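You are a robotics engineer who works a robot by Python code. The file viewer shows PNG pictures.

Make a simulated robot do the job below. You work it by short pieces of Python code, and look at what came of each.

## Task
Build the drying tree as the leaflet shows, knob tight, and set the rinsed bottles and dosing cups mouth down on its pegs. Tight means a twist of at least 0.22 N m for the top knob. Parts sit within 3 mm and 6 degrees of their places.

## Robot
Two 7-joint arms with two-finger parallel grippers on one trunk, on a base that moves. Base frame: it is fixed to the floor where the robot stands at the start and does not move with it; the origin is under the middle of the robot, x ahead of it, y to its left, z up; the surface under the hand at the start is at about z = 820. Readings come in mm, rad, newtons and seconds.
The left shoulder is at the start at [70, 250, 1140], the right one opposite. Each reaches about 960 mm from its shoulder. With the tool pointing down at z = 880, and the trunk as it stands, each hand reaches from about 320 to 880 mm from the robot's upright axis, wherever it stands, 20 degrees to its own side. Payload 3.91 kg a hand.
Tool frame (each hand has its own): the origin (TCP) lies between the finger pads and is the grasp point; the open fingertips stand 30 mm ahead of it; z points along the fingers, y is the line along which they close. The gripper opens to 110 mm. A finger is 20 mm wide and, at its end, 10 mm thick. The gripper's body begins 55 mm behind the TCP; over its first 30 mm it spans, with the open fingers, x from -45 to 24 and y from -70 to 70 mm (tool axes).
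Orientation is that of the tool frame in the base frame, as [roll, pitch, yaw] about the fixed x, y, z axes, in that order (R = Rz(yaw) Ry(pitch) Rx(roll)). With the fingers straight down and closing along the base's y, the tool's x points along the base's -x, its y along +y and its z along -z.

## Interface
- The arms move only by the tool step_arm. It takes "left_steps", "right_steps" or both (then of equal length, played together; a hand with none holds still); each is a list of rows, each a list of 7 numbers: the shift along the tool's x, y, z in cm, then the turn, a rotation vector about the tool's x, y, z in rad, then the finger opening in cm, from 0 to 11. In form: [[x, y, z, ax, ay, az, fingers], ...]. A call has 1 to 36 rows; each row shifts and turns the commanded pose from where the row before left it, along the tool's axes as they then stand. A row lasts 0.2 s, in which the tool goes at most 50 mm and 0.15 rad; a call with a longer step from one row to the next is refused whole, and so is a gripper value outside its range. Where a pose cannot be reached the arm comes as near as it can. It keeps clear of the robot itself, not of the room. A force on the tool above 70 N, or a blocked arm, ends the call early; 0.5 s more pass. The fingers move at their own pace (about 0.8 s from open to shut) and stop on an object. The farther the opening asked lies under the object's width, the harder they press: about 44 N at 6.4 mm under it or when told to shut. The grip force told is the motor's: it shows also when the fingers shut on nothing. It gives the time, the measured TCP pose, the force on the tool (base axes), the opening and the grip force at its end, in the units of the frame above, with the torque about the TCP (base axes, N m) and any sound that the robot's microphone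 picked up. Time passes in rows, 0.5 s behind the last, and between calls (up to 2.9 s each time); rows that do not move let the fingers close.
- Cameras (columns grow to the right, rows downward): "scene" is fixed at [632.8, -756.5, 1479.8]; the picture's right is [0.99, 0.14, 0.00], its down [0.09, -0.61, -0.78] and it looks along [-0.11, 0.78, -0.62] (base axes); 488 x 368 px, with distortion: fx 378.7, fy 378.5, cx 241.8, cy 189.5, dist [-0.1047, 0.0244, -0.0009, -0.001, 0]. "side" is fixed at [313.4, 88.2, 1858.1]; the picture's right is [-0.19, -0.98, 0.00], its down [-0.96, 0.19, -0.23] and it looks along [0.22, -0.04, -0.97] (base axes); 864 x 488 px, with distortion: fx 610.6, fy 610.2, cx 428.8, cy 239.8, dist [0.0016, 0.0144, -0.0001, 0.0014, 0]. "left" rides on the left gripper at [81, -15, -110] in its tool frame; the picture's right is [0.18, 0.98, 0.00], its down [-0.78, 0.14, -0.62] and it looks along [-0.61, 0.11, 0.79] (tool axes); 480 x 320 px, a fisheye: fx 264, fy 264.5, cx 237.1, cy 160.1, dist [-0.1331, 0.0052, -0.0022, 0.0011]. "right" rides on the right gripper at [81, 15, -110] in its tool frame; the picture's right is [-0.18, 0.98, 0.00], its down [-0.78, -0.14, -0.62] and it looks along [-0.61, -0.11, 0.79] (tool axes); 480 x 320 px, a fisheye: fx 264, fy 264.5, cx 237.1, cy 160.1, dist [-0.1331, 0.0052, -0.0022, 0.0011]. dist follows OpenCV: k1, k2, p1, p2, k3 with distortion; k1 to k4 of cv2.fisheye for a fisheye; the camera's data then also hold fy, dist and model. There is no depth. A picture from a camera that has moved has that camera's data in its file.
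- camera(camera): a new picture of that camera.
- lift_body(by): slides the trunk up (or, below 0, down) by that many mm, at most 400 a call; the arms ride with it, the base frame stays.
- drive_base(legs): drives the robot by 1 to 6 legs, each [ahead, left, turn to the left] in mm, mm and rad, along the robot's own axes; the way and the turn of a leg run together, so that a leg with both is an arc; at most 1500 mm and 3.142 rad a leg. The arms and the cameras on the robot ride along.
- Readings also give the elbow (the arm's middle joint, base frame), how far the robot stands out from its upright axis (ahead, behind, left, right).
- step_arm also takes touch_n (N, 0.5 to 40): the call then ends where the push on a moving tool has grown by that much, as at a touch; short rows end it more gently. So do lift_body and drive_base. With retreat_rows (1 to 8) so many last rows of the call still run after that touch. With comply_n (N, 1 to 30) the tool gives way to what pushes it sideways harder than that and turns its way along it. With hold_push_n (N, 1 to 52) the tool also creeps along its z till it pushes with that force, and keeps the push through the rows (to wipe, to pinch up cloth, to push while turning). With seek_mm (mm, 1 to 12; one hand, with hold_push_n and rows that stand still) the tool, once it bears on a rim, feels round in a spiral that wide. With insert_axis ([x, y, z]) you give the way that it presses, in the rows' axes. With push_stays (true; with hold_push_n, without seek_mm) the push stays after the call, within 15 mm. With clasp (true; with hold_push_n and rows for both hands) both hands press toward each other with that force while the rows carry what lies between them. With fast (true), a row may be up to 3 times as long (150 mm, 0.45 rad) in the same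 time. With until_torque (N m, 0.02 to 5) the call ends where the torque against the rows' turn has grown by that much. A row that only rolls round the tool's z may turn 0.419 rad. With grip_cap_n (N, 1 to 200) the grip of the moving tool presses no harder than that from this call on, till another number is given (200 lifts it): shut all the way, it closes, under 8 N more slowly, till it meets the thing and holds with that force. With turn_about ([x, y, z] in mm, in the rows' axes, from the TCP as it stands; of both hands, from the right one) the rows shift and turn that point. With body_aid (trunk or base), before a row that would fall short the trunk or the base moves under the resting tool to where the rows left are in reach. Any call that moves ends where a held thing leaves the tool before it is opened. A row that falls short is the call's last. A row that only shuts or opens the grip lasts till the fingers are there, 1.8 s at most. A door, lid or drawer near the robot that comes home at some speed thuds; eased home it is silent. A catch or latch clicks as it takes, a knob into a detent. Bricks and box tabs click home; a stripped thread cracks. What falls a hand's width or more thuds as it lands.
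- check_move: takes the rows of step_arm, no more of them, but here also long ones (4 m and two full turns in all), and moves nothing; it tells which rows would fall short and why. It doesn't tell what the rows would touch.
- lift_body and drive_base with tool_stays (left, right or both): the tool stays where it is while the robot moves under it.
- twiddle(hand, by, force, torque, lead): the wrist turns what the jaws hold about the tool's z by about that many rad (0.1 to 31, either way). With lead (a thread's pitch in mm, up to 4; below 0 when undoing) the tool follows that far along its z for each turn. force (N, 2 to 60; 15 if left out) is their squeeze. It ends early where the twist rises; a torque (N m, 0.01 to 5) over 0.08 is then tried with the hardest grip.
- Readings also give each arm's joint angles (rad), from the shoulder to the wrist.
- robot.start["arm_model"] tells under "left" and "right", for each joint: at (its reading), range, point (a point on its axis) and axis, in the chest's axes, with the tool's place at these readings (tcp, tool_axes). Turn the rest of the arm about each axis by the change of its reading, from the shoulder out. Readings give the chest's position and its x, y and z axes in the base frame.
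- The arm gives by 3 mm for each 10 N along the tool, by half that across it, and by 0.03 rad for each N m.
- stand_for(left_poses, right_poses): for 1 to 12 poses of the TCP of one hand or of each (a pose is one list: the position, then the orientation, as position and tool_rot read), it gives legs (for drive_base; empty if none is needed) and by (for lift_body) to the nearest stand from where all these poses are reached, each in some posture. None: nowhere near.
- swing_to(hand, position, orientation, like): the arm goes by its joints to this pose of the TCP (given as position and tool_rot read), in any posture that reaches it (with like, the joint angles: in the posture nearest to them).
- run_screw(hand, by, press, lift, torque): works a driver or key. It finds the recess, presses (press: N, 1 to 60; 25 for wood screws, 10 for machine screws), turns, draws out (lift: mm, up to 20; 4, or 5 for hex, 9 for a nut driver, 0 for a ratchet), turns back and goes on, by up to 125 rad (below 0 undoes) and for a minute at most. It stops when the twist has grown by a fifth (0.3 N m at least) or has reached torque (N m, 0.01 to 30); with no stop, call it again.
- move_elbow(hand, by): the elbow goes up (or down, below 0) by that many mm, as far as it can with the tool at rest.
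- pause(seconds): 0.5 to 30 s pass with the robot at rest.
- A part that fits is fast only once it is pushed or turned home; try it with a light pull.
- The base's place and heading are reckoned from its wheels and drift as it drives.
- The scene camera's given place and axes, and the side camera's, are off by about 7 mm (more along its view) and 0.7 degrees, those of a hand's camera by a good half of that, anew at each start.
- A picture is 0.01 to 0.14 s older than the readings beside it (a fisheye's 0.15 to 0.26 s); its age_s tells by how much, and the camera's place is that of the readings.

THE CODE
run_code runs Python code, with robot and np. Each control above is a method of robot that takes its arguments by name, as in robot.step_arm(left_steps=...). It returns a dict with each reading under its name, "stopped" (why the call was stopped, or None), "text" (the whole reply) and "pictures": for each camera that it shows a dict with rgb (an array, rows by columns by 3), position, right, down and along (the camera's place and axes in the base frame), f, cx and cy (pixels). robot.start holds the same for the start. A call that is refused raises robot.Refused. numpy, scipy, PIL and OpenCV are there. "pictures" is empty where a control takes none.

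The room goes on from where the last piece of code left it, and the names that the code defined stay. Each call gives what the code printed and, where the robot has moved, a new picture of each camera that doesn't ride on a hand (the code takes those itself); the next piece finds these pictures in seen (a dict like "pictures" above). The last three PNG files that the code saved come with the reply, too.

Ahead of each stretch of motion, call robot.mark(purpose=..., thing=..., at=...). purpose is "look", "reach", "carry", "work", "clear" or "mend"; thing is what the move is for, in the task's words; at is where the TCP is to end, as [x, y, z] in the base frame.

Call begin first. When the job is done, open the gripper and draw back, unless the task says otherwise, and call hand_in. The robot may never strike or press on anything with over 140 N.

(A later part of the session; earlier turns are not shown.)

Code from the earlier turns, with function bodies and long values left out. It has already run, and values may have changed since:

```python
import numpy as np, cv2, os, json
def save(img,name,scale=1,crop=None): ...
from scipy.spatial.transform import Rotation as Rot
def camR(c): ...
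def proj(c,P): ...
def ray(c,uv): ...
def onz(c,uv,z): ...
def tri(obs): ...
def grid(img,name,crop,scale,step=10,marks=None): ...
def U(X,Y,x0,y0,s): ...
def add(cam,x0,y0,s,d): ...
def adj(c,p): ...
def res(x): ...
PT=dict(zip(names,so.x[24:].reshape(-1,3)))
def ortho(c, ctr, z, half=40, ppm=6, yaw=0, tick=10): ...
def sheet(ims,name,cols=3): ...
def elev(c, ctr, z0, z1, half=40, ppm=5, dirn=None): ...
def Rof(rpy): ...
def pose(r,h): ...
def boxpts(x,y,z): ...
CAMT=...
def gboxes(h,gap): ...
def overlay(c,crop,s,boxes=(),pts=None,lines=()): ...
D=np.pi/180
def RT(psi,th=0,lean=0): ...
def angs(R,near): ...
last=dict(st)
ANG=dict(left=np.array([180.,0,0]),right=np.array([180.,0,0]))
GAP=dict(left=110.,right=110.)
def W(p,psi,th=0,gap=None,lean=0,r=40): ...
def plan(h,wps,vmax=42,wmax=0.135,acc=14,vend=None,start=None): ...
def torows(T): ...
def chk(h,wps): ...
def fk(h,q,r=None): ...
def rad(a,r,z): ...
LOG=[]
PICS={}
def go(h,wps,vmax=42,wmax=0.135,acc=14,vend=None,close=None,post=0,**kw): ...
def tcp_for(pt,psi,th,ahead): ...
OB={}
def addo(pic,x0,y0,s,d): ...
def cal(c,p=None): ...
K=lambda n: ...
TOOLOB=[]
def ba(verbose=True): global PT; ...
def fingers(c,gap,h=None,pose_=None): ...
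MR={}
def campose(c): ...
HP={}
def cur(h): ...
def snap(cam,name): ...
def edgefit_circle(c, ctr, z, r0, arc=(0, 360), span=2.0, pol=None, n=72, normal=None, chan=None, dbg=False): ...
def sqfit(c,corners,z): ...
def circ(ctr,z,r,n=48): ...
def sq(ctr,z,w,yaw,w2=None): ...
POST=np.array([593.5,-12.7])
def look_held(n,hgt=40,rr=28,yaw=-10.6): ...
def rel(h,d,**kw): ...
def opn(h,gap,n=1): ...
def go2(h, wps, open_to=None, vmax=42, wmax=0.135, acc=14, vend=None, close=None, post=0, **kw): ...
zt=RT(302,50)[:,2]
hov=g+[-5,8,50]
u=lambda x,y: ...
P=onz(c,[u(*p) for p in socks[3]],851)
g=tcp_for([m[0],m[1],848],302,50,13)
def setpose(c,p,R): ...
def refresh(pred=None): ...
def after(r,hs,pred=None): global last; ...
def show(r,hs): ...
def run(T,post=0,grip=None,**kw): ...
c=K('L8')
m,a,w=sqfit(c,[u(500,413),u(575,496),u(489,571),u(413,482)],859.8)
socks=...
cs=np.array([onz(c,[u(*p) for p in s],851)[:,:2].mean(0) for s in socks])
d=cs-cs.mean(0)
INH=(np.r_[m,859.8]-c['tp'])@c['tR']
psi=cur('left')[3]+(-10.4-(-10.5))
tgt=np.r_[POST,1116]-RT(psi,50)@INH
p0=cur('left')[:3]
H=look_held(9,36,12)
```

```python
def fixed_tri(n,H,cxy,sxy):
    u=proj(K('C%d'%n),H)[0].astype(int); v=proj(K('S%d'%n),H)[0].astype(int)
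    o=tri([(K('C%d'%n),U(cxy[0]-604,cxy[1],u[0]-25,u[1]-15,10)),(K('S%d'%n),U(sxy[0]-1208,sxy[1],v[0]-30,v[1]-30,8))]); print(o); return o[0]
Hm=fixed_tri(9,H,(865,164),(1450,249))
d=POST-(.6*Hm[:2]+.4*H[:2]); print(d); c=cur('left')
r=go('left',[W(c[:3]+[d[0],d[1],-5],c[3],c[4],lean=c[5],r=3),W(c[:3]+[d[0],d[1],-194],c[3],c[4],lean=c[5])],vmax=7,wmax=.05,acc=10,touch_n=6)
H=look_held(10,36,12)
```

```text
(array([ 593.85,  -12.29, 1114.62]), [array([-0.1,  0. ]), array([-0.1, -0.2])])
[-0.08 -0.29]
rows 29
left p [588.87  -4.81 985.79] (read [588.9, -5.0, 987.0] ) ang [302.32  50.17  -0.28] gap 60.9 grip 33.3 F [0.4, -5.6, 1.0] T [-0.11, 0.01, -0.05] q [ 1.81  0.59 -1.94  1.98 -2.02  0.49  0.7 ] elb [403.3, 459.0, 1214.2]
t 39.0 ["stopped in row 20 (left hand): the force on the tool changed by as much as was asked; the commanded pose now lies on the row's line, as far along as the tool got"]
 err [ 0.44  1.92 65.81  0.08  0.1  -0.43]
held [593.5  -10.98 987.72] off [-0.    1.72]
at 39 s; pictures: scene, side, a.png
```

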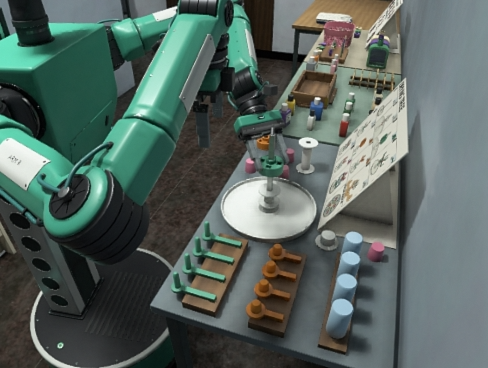

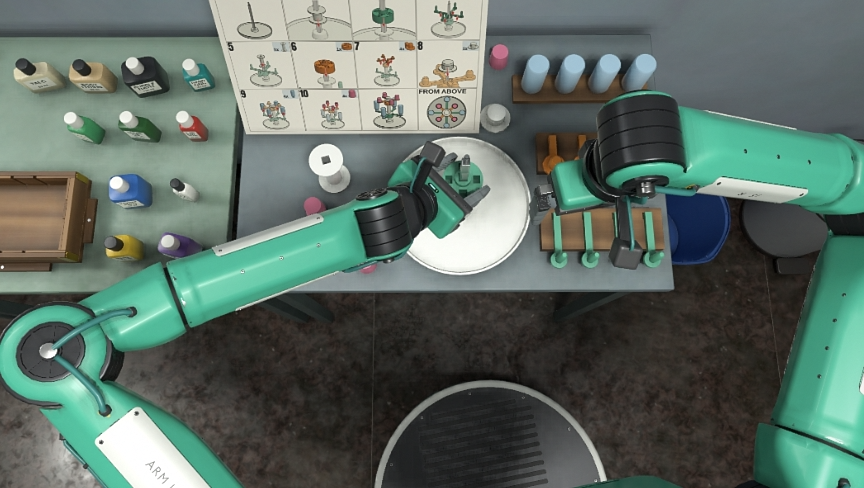

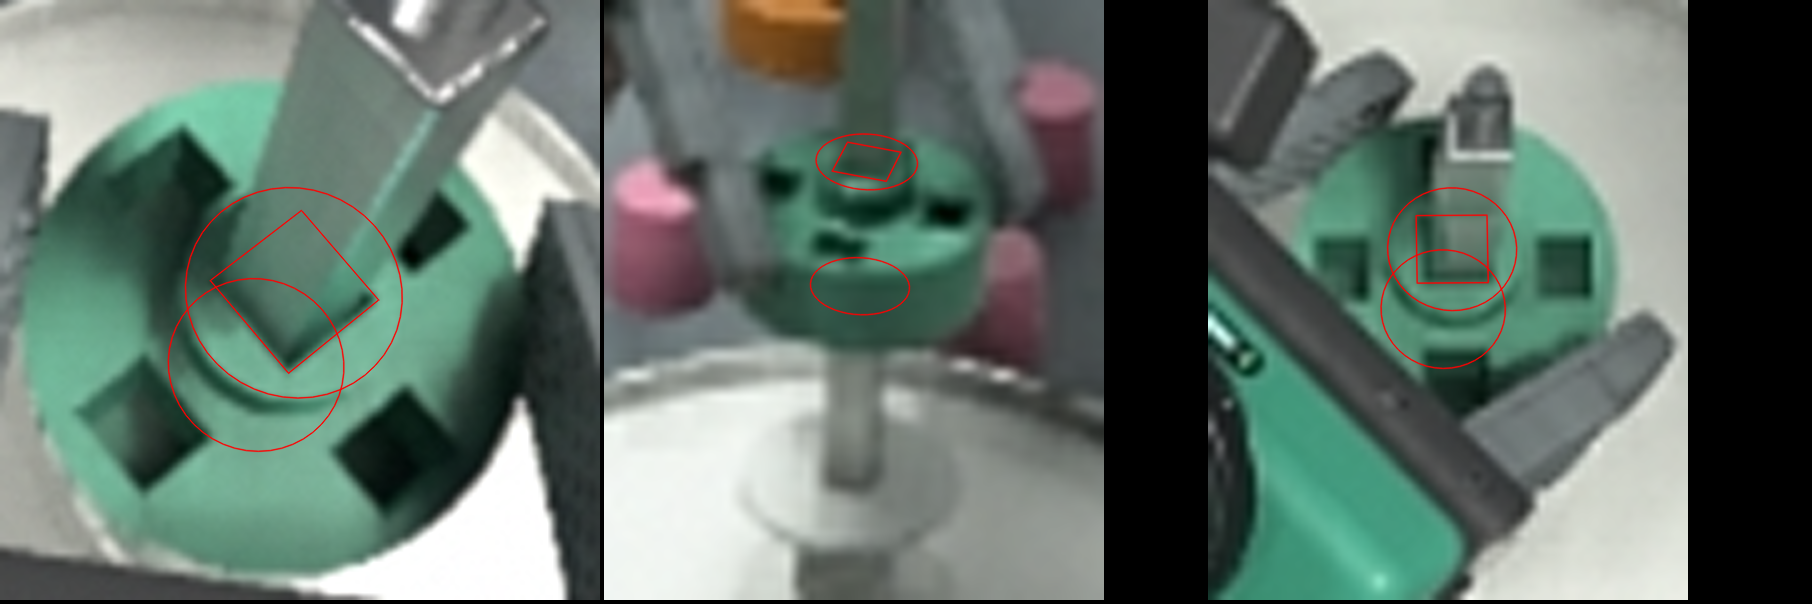

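```python
c=cur('left'); d=[0.1,-1.6]
r=go('left',[W(c[:3]+[d[0],d[1],-5],c[3],c[4],lean=c[5],r=3),W(c[:3]+[d[0],d[1]-.2,-65],c[3],c[4],lean=c[5])],vmax=7,wmax=.05,acc=10,touch_n=9)
H=look_held(11,36,12)
```

```text
rows 10
left p [589.19  -5.93 927.13] (read [589.4, -5.8, 927.9] ) ang [302.49  50.15  -0.6 ] gap 60.9 grip 33.6 F [1.0, -2.0, 0.0] T [-0.07, -0.01, -0.04] q [ 1.67  0.59 -1.93  1.95 -2.2   0.48  0.76] elb [412.5, 458.4, 1168.5]
t 42.4 ["stopped in row 10 (left hand): the force on the tool changed by as much as was asked; the commanded pose now lies on the row's line, as far along as the tool got"]
 err [ 0.22  0.68  6.34  0.17 -0.02 -0.32]
held [593.81 -12.1  929.06] off [0.31 0.6 ]
at 42 s; pictures: scene, side, a.png
```

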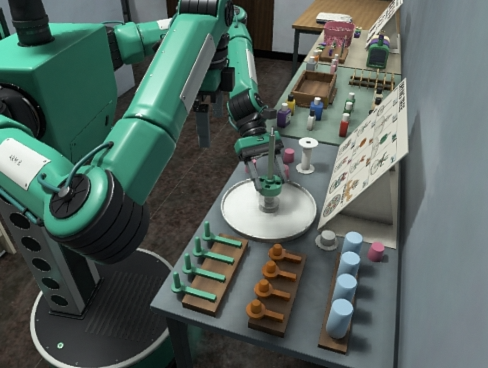

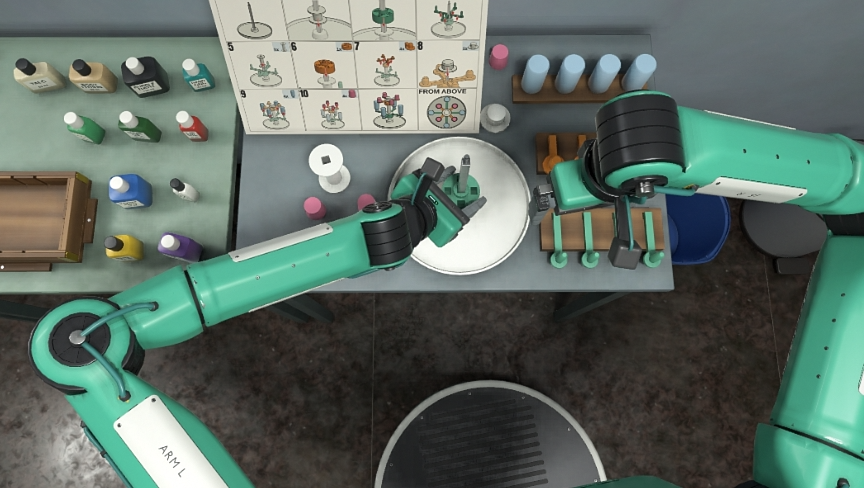

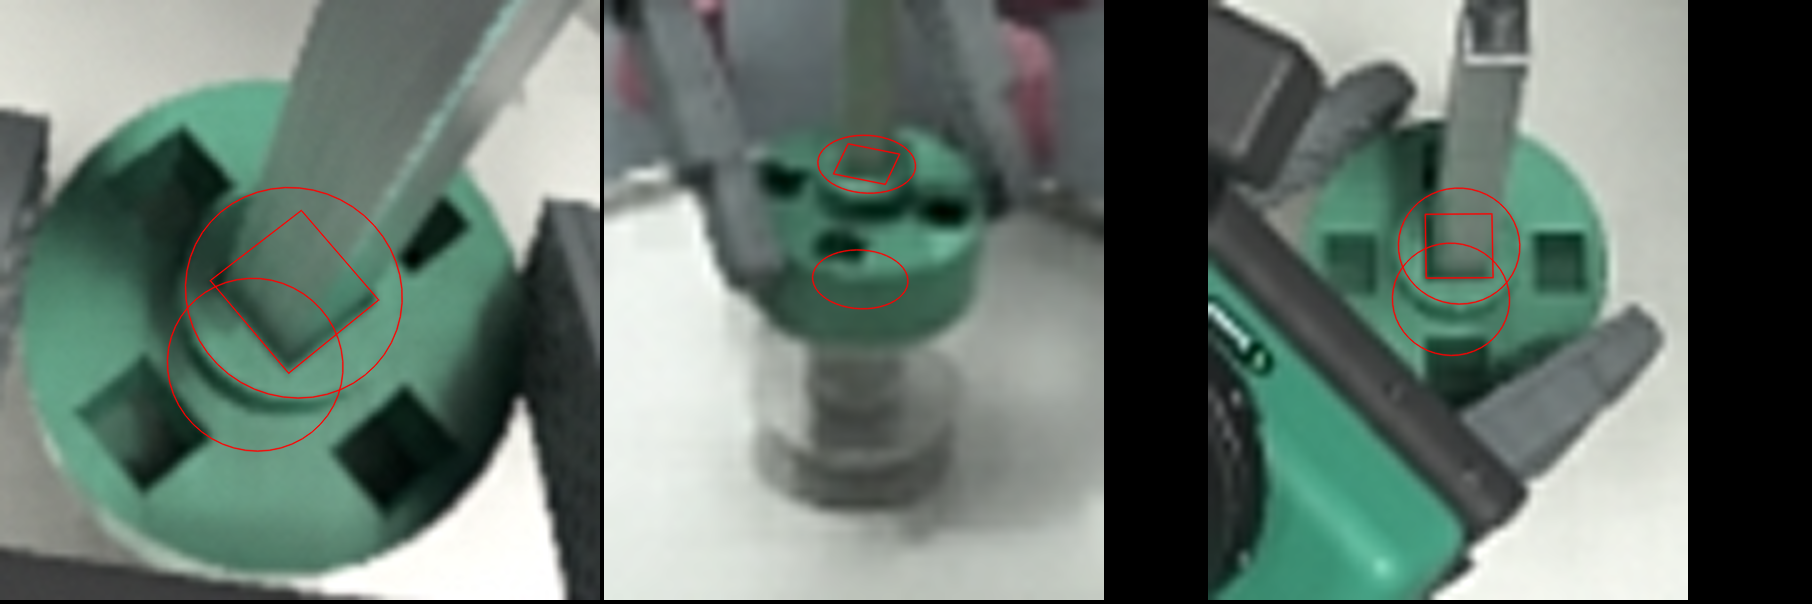

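```python
grid(PICS['C0'],'a.png',(165,215,255,320),11)
grid(PICS['R0'],'b.png',(170,15,245,160),8)
grid(PICS['L3'],'c.png',(250,25,400,165),8)
```

```text
at 42 s; pictures: a.png, b.png, c.png
```

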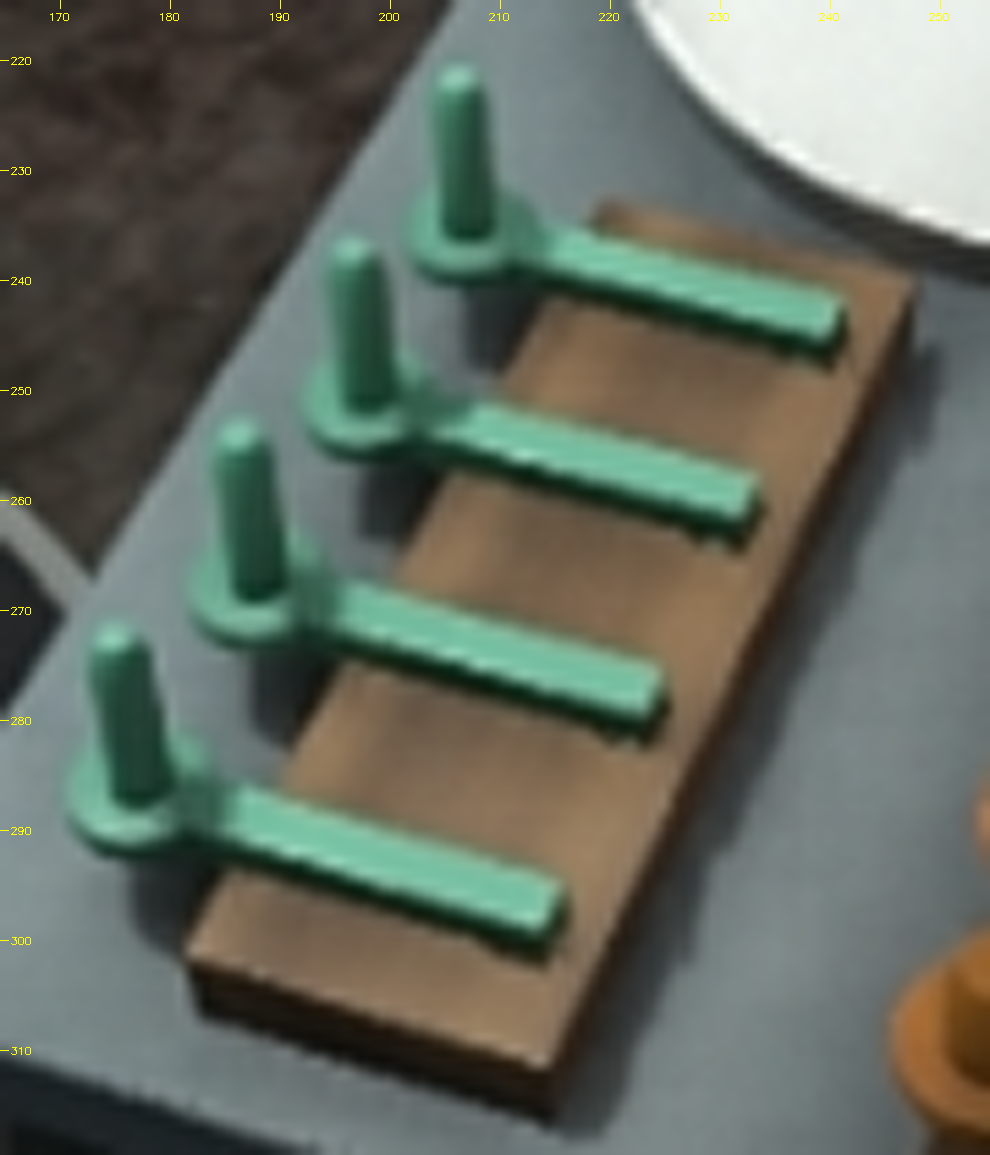

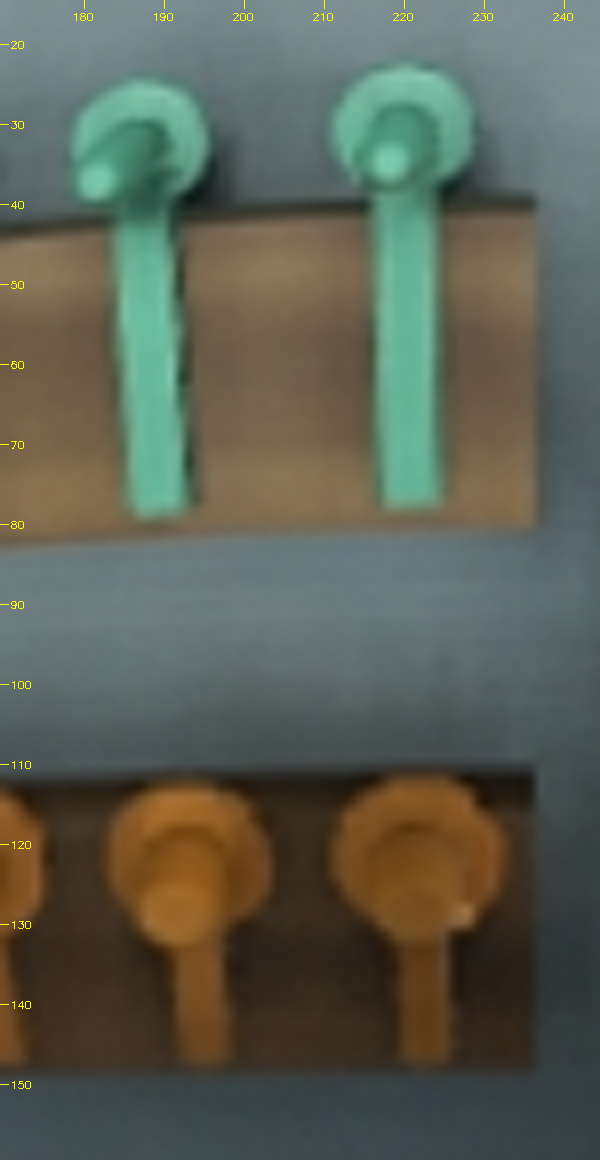

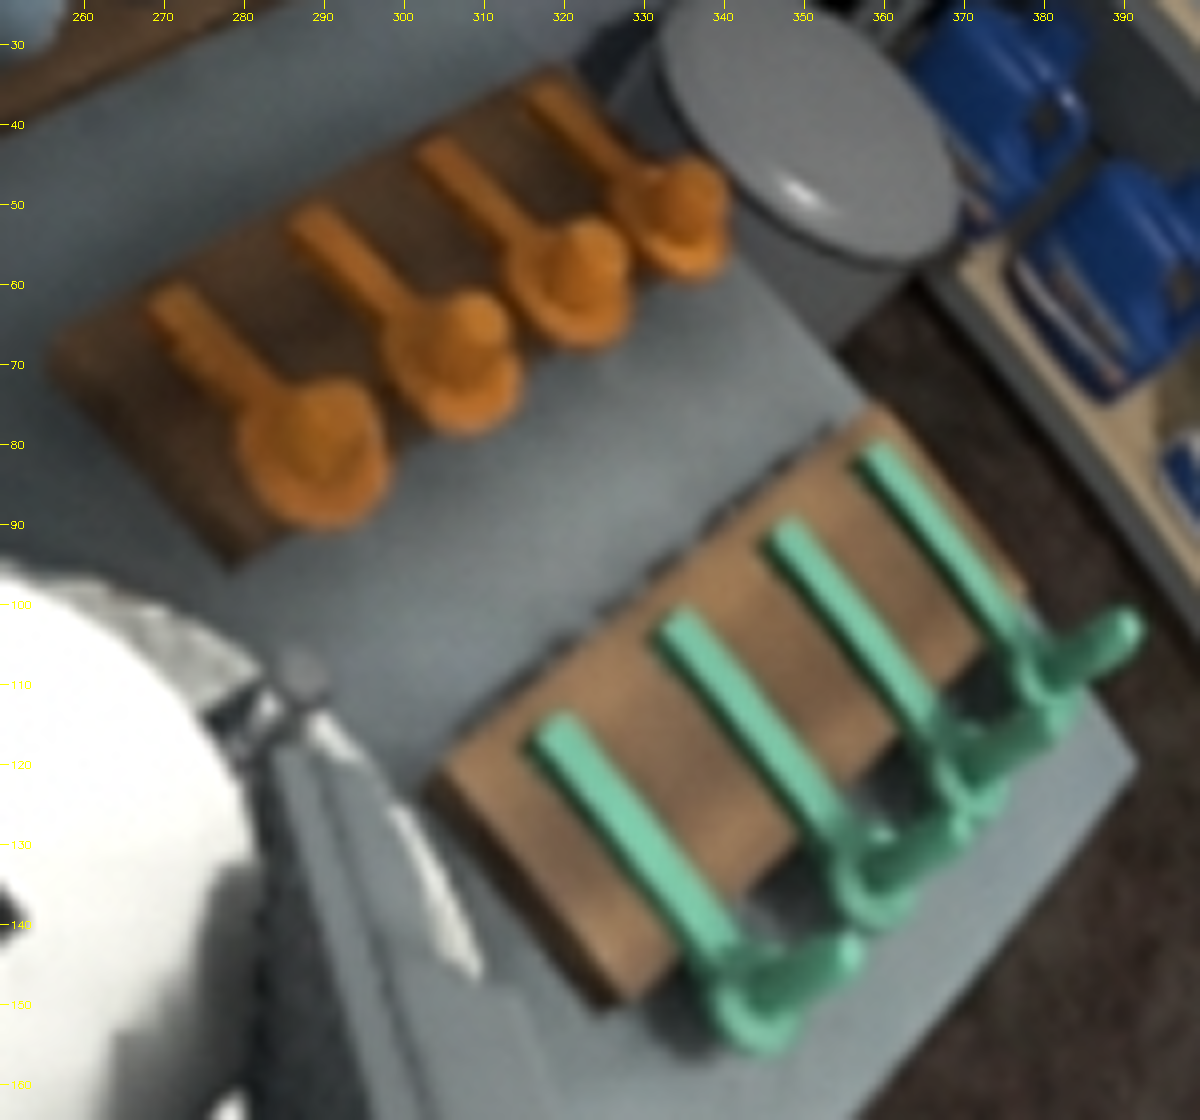

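```python
snap('side','S11')
grid(PICS['S0'],'a.png',(535,125,670,275),8)
save(PICS['S0'],'b.png',12,(350,0,490,90))
save(PICS['L3'],'c.png',4,(0,0,240,160))
```

```text
at 42 s; pictures: a.png, b.png, c.png
```

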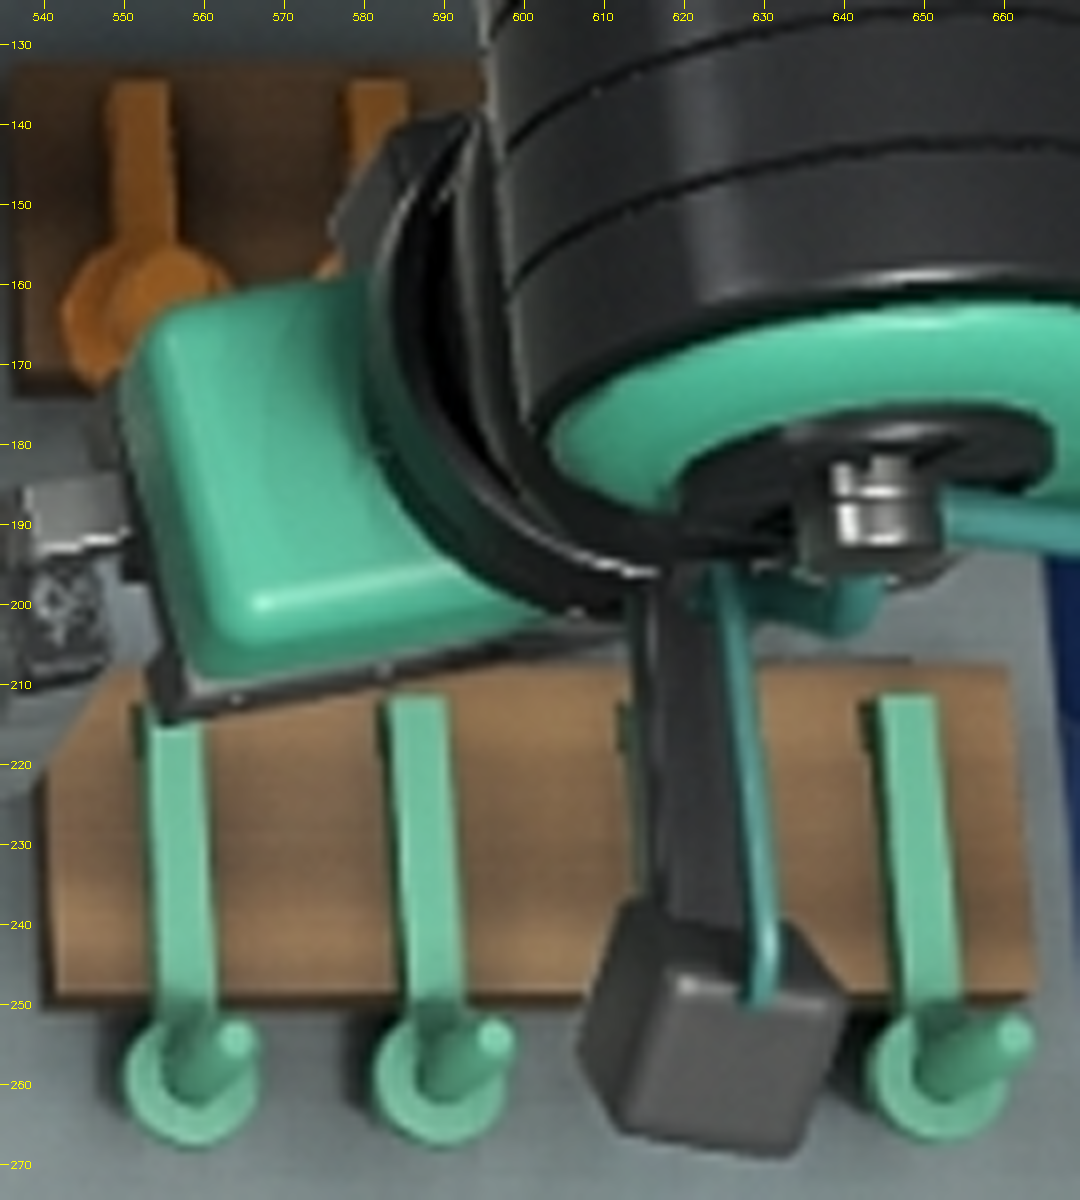

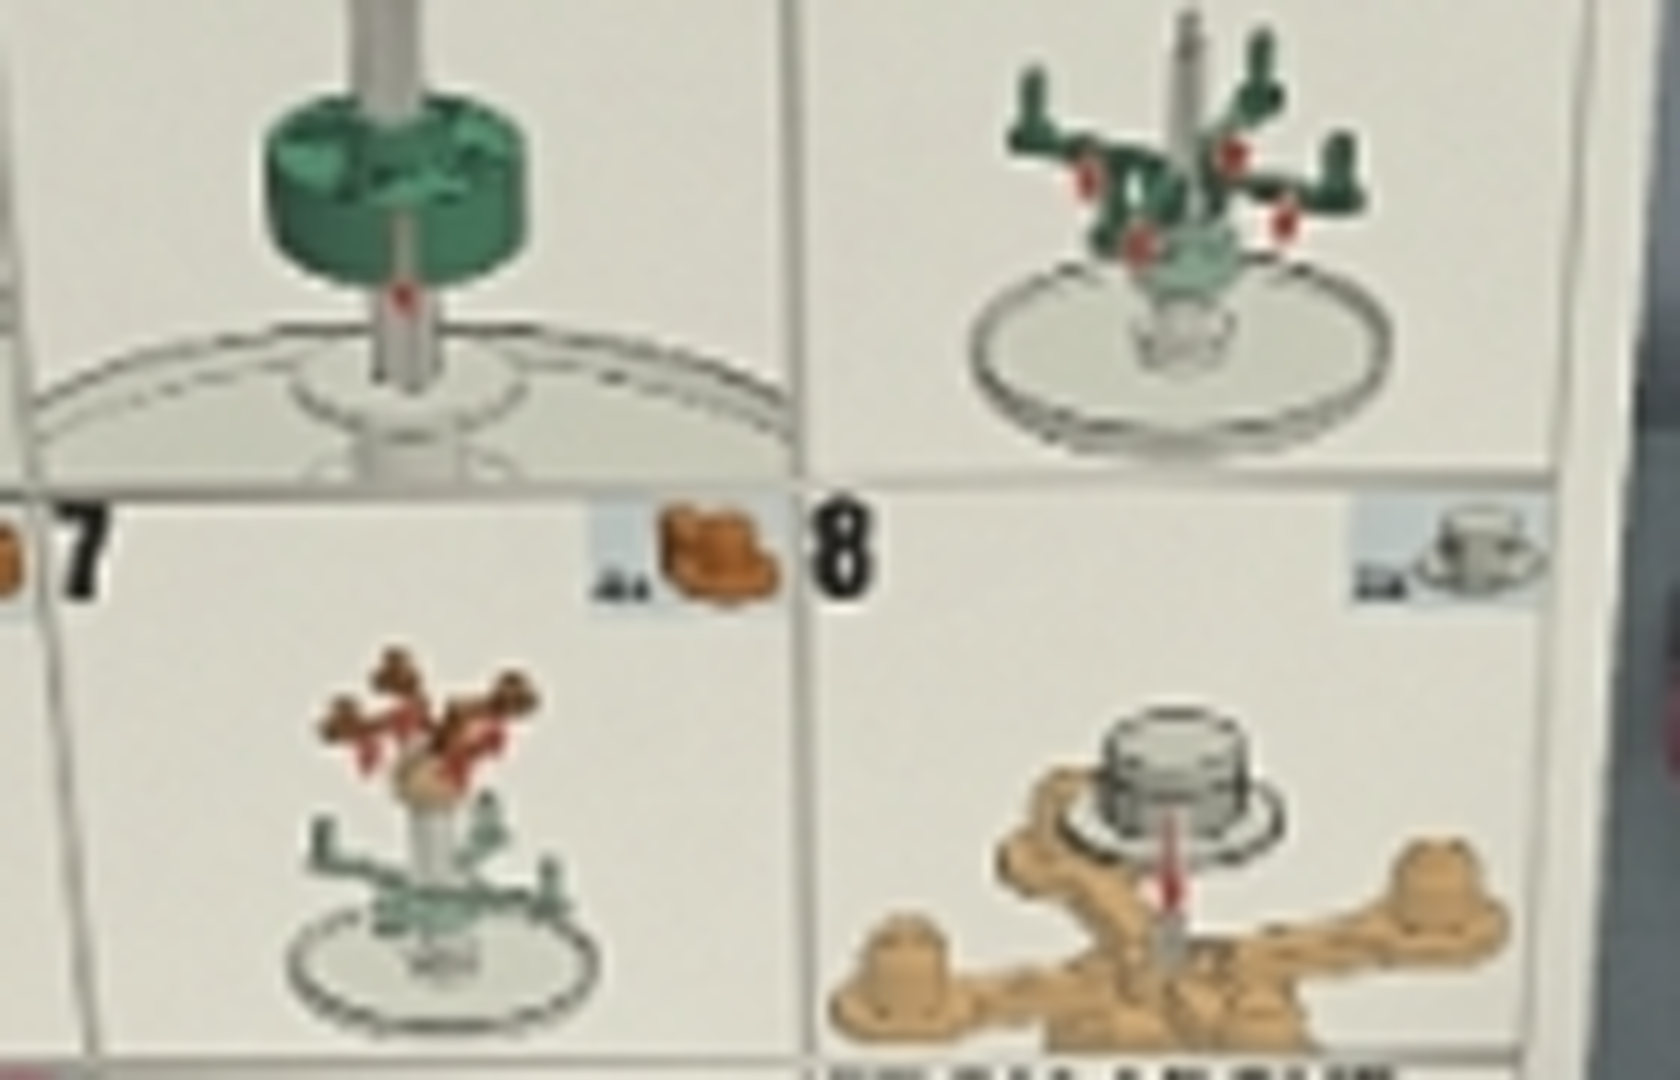

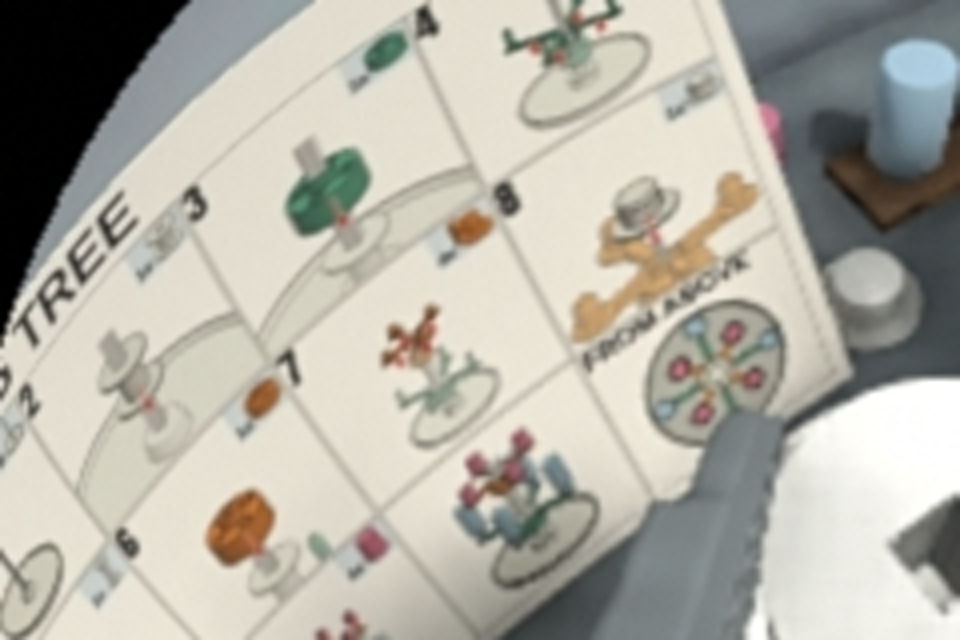

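```python
addo('C0',165,215,11,dict(e1=(834,320),e2=(752,496),e3=(655,690),e4=(556,912),d1=(468,235),d2=(368,405),d4=(135,797),gb=(598,203)))
addo('R0',170,15,8,dict(e1=(412,510),e2=(159,518),d1=(403,130),d2=(141,146),gb=(537,209),f1=(425,1064),f2=(204,1066)))
addo('L3',250,25,8,dict(e1=(551,722),e2=(675,615),e3=(785,525),e4=(872,449),gb=(622,1000),f1=(166,290),f2=(306,210),f3=(433,143),f4=(541,86)))
addo('S0',535,125,8,dict(e2=(417,695),e4=(907,694),d1=(192,1081),d2=(440,1080),d4=(938,1076),gb=(56,991),f1=(139,80),f2=(378,79)))
for k in ba(): print(k,PT[k].round(1),max(np.abs(proj(K(c),PT[k])[0]-uv).max() for c,uv in OB[k]).round(1))
for i in (1,2,4):
    d=PT['d%d'%i]-PT['e%d'%i]; print(d,np.linalg.norm(d[:2]),np.arctan2(d[1],d[0])/D)
```

```text
side [-1.28 -0.33  4.06  0.28  0.28  0.16]
scene [ 1.92  3.15 -6.09 -0.21  0.31  0.21]
left [ 0.48  0.62 -6.33  0.38  0.05  0.13]
right [ 0.17  2.62  1.77  0.18  0.15 -0.37]
rms 0.6775612374516203
  L0 [ 0.04 -0.01 -0.22  0.01  0.03 -0.  ]
  L1 [-0.37  0.29  0.14  0.    0.03  0.04]
  L2 [ 0.26 -0.48 -0.17 -0.04 -0.03  0.01]
  L3 [ 0.04  0.13  0.16  0.05 -0.03 -0.03]
  R0 [ 0.01  0.07  0.04  0.01  0.01 -0.02]
long [729.1 247.3 918.6] 0.4
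short [655.5 298.1 864.1] 0.6
oh [554.6 310.2 859. ] 0.5
gh [538.4 221.8 859.6] 0.6
cA [634.6 233.6 857.1] 1.0
cB [622.9 143.6 857.7] 0.3
cC [524.6 161.9 858.9] 0.4
cD [ 854.3 -140.1  858. ] 0.1
knob [ 743.5 -109.8  851. ] 0.6
b1 [ 784.6 -183.9  921.8] 0.5
b2 [ 773.7 -242.4  921.9] 0.5
b3 [ 762.7 -300.9  921.8] 0.1
b4 [ 751.8 -359.2  921.7] 0.2
g1 [ 463.7 -155.1  894.9] 0.7
g2 [ 454.3 -205.9  894.8] 0.1
g4 [ 435.2 -307.5  894.7] 0.4
g3 [ 444.8 -256.3  895.2] 0.1
o2 [ 618.4 -237.1  873.2] 1.4
o3 [ 608.7 -288.4  874.1] 1.1
boss [593.4 -12.6 852.2] 0.4
tip [ 593.7  -13.  1072.5] 0.5
long2 [687.  192.  918.4] 0.6
lbl [797.8 334.8 828.8] 0.5
red [813.7 419.1 903.5] 1.0
held3 [ 604.4   52.6 1125.4] 0.4
e1 [ 544.8 -170.5  854.3] 0.5
e2 [ 535.5 -221.4  854.8] 0.2
e3 [ 525.1 -272.3  855.2] 0.3
e4 [ 516.1 -323.2  853.1] 0.4
d1 [ 464.1 -155.7  851.6] 0.2
d2 [ 454.5 -206.4  851.7] 0.3
d4 [ 435.1 -308.4  851.3] 0.5
gb [ 488.8 -133.9  843.1] 0.7
f1 [ 682.  -196.7  853.6] 0.3
f2 [ 672.6 -247.9  853.1] 0.4
[-80.73  14.85  -2.72] 82.08729297728826 169.5751895245711
[-80.99  14.99  -3.06] 82.36088942523376 169.51556258882204
[-81.01  14.75  -1.85] 82.33727155726292 169.68158619933794
at 42 s; pictures: none, as the robot has not moved
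```

```python
YAW=-10.5
EU=np.array([np.cos(YAW*D),np.sin(YAW*D),0]); EV=np.array([-EU[1],EU[0],0])
def dirv(a): return np.array([np.cos(a*D),np.sin(a*D),0])
TH=-8; PSI=180+YAW
def tip_tcp(tip,psi,th): return np.array(tip,float)-RT(psi,th)[:,2]*30
def withopen(h,wps,open_to,**kw):
    s=cur(h); s0=s.copy(); s[6]=open_to; return np.vstack([s0,plan(h,wps,start=s,**kw)])
c=cur('left'); zt=RT(302,50)[:,2]
TL=withopen('left',[W(c[:3]-zt*70,302,50,74,r=40),W((600,310,1000),318,50,60)],76)
tip=PT['e1']-EU*39; tip[2]=848; g=tip_tcp(tip,PSI,TH); hov=g+[0,0,48]
TR=plan('right',[W(hov,PSI,TH,28)])
robot.mark(purpose='reach',thing='green arm 1',at=list(g))
r=run(dict(left=TL,right=TR))
snap('right','R12'); snap('side','S12'); snap('scene','C12'); snap('left','L12')
save(overlay(K('R12'),(120,20,360,210),5,pts=[PT[k] for k in('e1','e2','d1','d2','g1','g2','f1','f2','gb')],boxes=fingers(PICS['R12'],28)),'a.png')
save(PICS['R12'],'b.png',2)
```

```text
rows 12
left p [ 595.1   308.06 1002.5 ] (read [596.5, 309.0, 1003.4] ) ang [318.    49.88   0.44] gap 60.9 grip 0.0 F [-0.2, 0.7, -1.0] T [0.0, -0.01, 0.06] q [ 1.98  1.28 -2.09  2.03 -1.51  0.53 -0.02] elb [194.8, 625.6, 1187.9]
right p [ 501.9  -162.75  927.1 ] (read [500.2, -160.8, 926.5] ) ang [169.68  -7.96  -0.01] gap 27.9 grip 0.0 F [0.1, -0.1, 0.5] T [0.0, 0.05, 0.0] q [ 1.47  0.77 -1.53  2.12 -1.78  1.57 -1.62] elb [370.3, -515.4, 1117.2]
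t 45.8 []
 err [-4.9  -1.94  2.5  -0.   -0.12  0.44]
 err [-0.45 -0.07  1.39  0.18  0.04 -0.01]
at 46 s; pictures: scene, side, a.png, b.png
```

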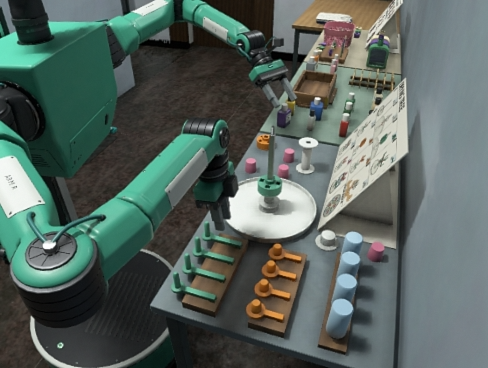

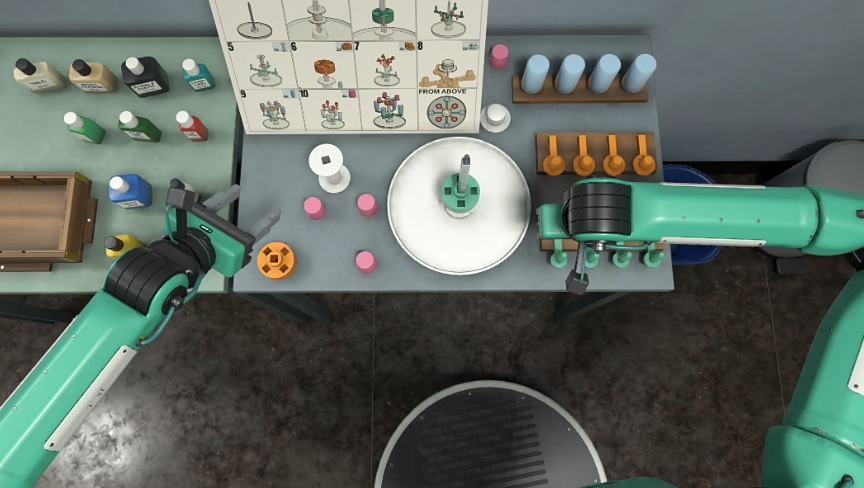

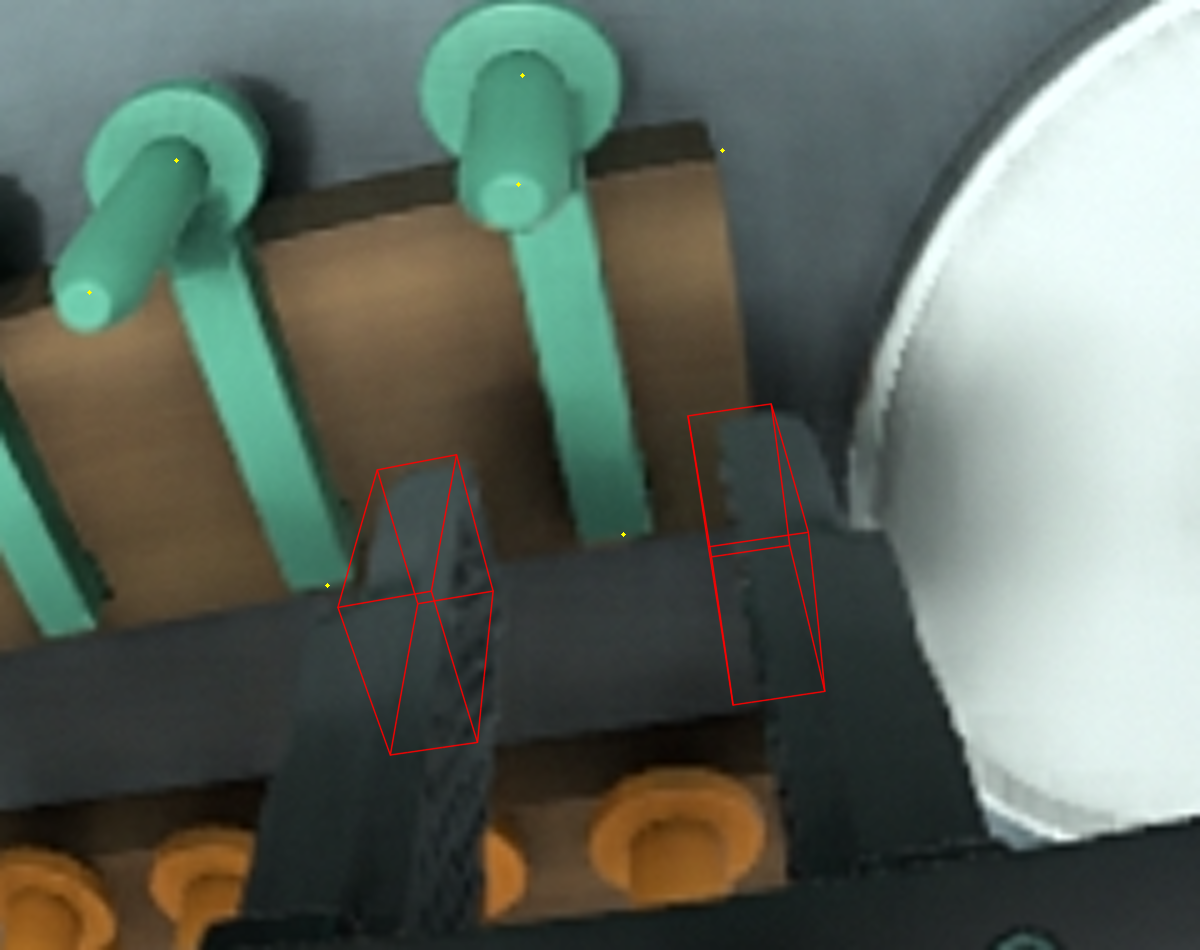

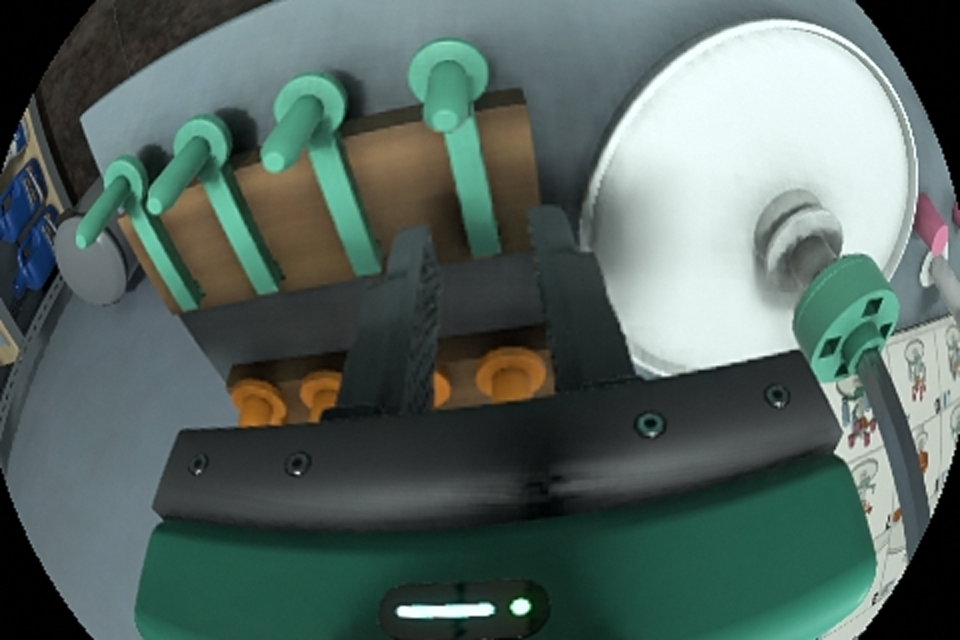

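```python
addo('R12',120,20,5,dict(g1=(513,201),g2=(83,304),d1=(521,85),d2=(177,164),e1=(618,539),e2=(325,590),gb=(715,160)))
addo('R12',0,0,2,dict(g3=(154,208),g4=(80,243),e3=(267,291),e4=(192,308)))
def fob(pic,gap,uvm,uvp,s=.8):
    c=PICS[pic]
    for sg,uv in ((-1,uvm),(1,uvp)): TOOLOB.append((pic,uv,c['tp']+c['tR']@np.array([10,sg*(gap/2+.8),29.5]),s))
TOOLOB.clear()
fob('R12',27.9,U(472,457,120,20,5),U(720,424,120,20,5)); fob('R0',110,U(204,577,110,10,5),U(503,432,230,10,5))
fob('L8',60.9,U(248,312,140,40,5),U(748,400,140,40,5)); fob('L7',73.6,U(200,310,140,40,5),U(802,410,140,40,5))
addo('L7',140,40,5,dict(gh=(466,505),cC=(761,298))); addo('L8',140,40,5,dict(cC=(855,236)))
for k in ba(): print(k,PT[k].round(1),max(np.abs(proj(K(c),PT[k])[0]-uv).max() for c,uv in OB[k]).round(1))
for t in TOOLOB: print(t[0],proj(K(t[0]),t[2])[0]-t[1])
grid(PICS['R12'],'a.png',(370,100,470,220),8)
grid(PICS['S12'],'b.png',(435,145,490,225),12)
```

```text
side [-0.46  1.1   5.39  0.17  0.22  0.32]
scene [ 3.24  4.47 -8.29 -0.02  0.33  0.37]
left [ 0.49  0.61 -2.38  0.2   0.07  0.28]
right [-2.58  0.52  4.67  0.48  0.04 -0.21]
rms 0.7392482658047016
  L0 [-0.1  -0.14 -0.68 -0.02  0.09  0.02]
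  L1 [-0.74  0.37  0.37  0.01  0.06  0.02]
  L2 [-0.07 -0.5  -0.07 -0.04  0.    0.01]
  L3 [ 0.   -0.21  0.03  0.01 -0.06 -0.05]
  L7 [ 0.88  0.37 -0.01  0.03 -0.05 -0.01]
  L8 [-0.05 -0.93 -0.12 -0.04  0.    0.01]
  R0 [-0.04  0.14  0.01 -0.01  0.02 -0.03]
  R12 [ 0.74 -0.5  -0.06  0.01 -0.06  0.01]
long [730.4 246.5 914.6] 0.6
short [656.4 297.1 859.8] 1.2
oh [555.4 309.  854. ] 0.6
gh [539.4 220.2 855. ] 1.5
cA [635.7 232.3 852.9] 1.1
cB [624.2 141.9 853.5] 0.8
cC [525.5 160.2 854.1] 1.7
cD [ 856.8 -142.   855.1] 0.2
knob [ 745.6 -112.   847.9] 0.5
b1 [ 786.9 -185.9  919.1] 0.9
b2 [ 776.  -244.6  919.3] 0.8
b3 [ 765.2 -303.2  919.4] 0.1
b4 [ 754.4 -361.8  919.3] 0.2
g1 [ 465.4 -158.2  892. ] 1.6
g2 [ 455.7 -209.1  891.8] 1.5
g4 [ 437.  -310.7  892.3] 0.9
g3 [ 446.6 -259.6  892.8] 1.0
o2 [ 620.5 -239.8  870.2] 1.1
o3 [ 610.9 -291.2  871.2] 1.2
boss [595.  -14.9 848.4] 0.3
tip [ 594.7  -14.7 1069.5] 0.3
long2 [688.2 190.8 914.4] 1.1
lbl [799.1 334.  824.4] 0.8
red [814.8 418.8 899.1] 0.9
held3 [ 605.1   51.2 1122.4] 0.4
e1 [ 546.5 -173.5  850.8] 1.2
e2 [ 537.3 -224.2  851.4] 1.0
e3 [ 526.  -275.2  851. ] 1.0
e4 [ 518.2 -326.2  849.4] 0.7
d1 [ 465.9 -158.5  848.2] 1.2
d2 [ 456.1 -209.1  847.4] 1.0
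d4 [ 436.9 -311.8  848. ] 0.6
gb [ 490.5 -137.2  839.5] 1.4
f1 [ 683.9 -199.   851.1] 0.4
f2 [ 674.7 -250.3  850.7] 0.4
R12 [-0.72  1.13]
R12 [-0.3 -0.3]
R0 [ 0.29 -0.24]
R0 [-0.11  0.25]
L8 [0.59 1.12]
L8 [0.48 0.07]
L7 [0.09 0.23]
L7 [-1.01 -0.03]
at 46 s; pictures: a.png, b.png
```

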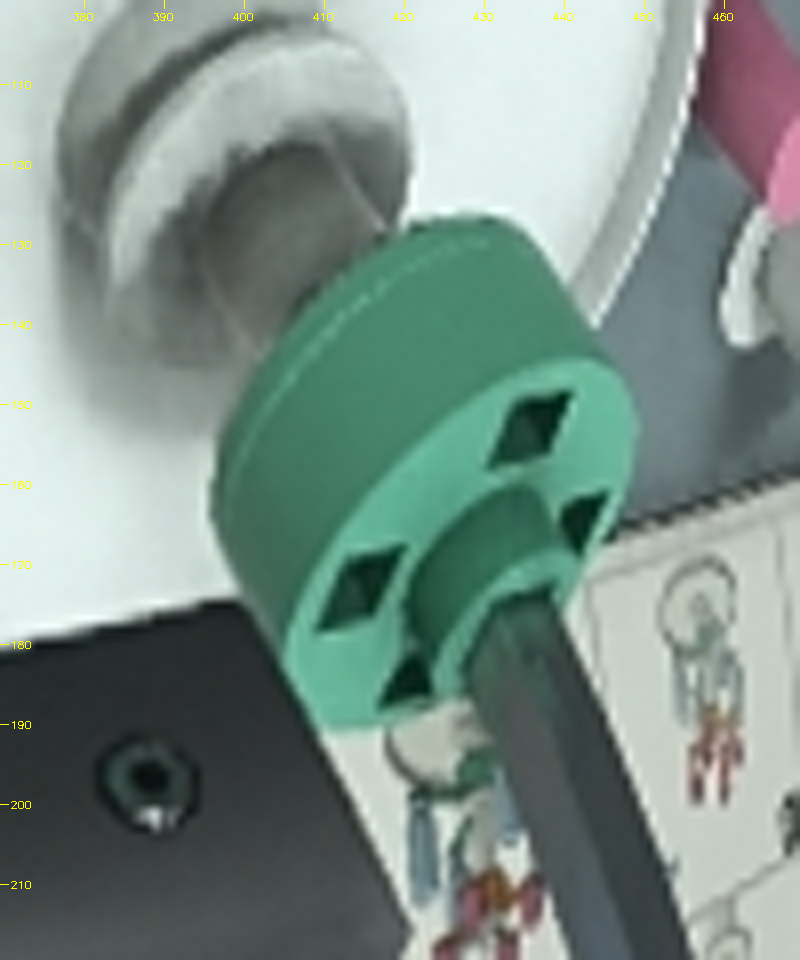

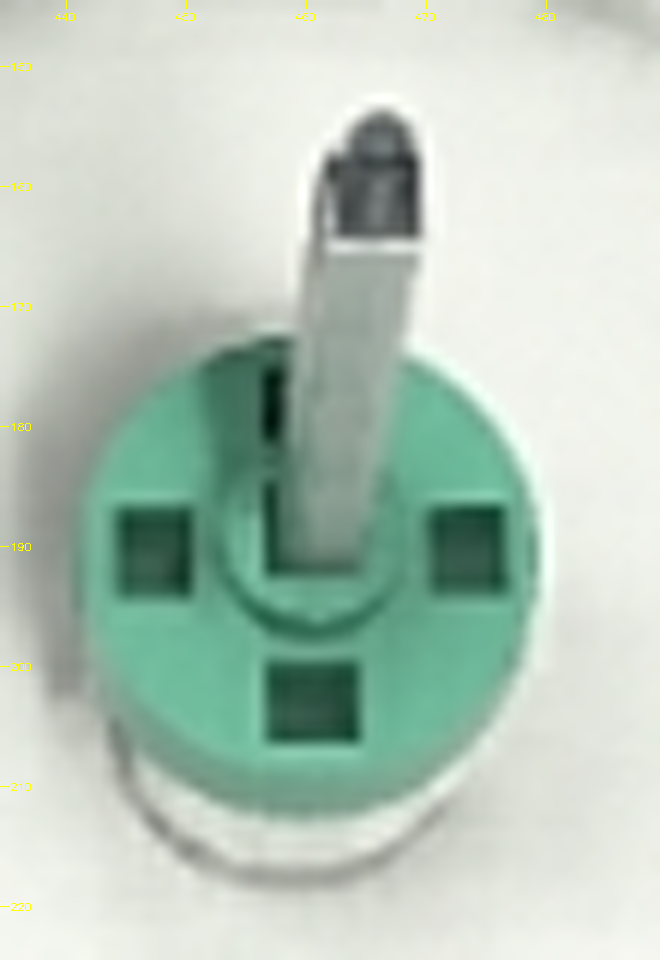

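```python
addo('S12',435,145,12,dict(sF=(313,702),sR=(467,551),sL=(155,553))); addo('R12',370,100,8,dict(sF=(529,429),sR=(362,589)))
ba(False); print(PT['sF'],PT['sR'],PT['boss'],PT['tip'])
for k in('sF','sR','sL'): print(k,onz(K('S12'),OB[k][0][1],916.3))
c=K('R12'); zb=850.8
e=onz(c,U(618,539,120,20,5),zb); d=onz(c,U(521,85,120,20,5),848); print(e,d,np.arctan2(*(d-e)[1::-1])/D)
tip=e+(d-e)/np.linalg.norm(d-e)*39; tip[2]=838; g=tip_tcp(tip,PSI,TH)
robot.mark(purpose='reach',thing='green arm 1',at=list(g+[0,0,5]))
T=plan('right',[W(g+[0,0,25],PSI,TH,26,r=10),W(g,PSI,TH,26)],vmax=8,acc=8,vend=1.5)
rows=torows(T); up=RT(PSI,TH).T@np.array([0,0,.1])
rows+=[[*up,0,0,0,2.6]]
r=robot.step_arm(right_steps=rows,touch_n=3,retreat_rows=1); GAP['right']=26; after(r,['right'])
print('tip',cur('right')[:3]+HP['right']['tR'][:,2]*30)
snap('right','R13'); snap('scene','C13')
sheet([overlay(K('R13'),(170,20,330,180),4),overlay(K('C13'),(195,205,255,265),10,boxes=fingers(PICS['R13'],26))],'a.png',2)
```

```text
[574.79 -10.63 913.81] [591.17 -34.77 914.28] [595.01 -14.88 848.36] [ 594.72  -14.75 1069.48]
sF [573.85 -10.15 916.3 ]
sR [590.56 -34.48 916.3 ]
sL [598.09   6.47 916.3 ]
[ 546.69 -174.61  850.8 ] [ 466.08 -159.49  848.  ] 169.3749898305242
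right p [ 503.37 -166.15  873.95] (read [503.1, -165.7, 871.9] ) ang [169.28  -8.06   0.01] gap 26.4 grip 0.2 F [-0.2, 0.2, -0.4] T [0.02, 0.0, -0.01] q [ 1.39  0.77 -1.59  2.09 -1.9   1.5  -1.62] elb [364.9, -514.9, 1086.9]
t 49.3 ['a touch in row 10; it went on from row 11']
tip [ 507.5  -166.94  844.25]
at 49 s; pictures: scene, side, a.png
```

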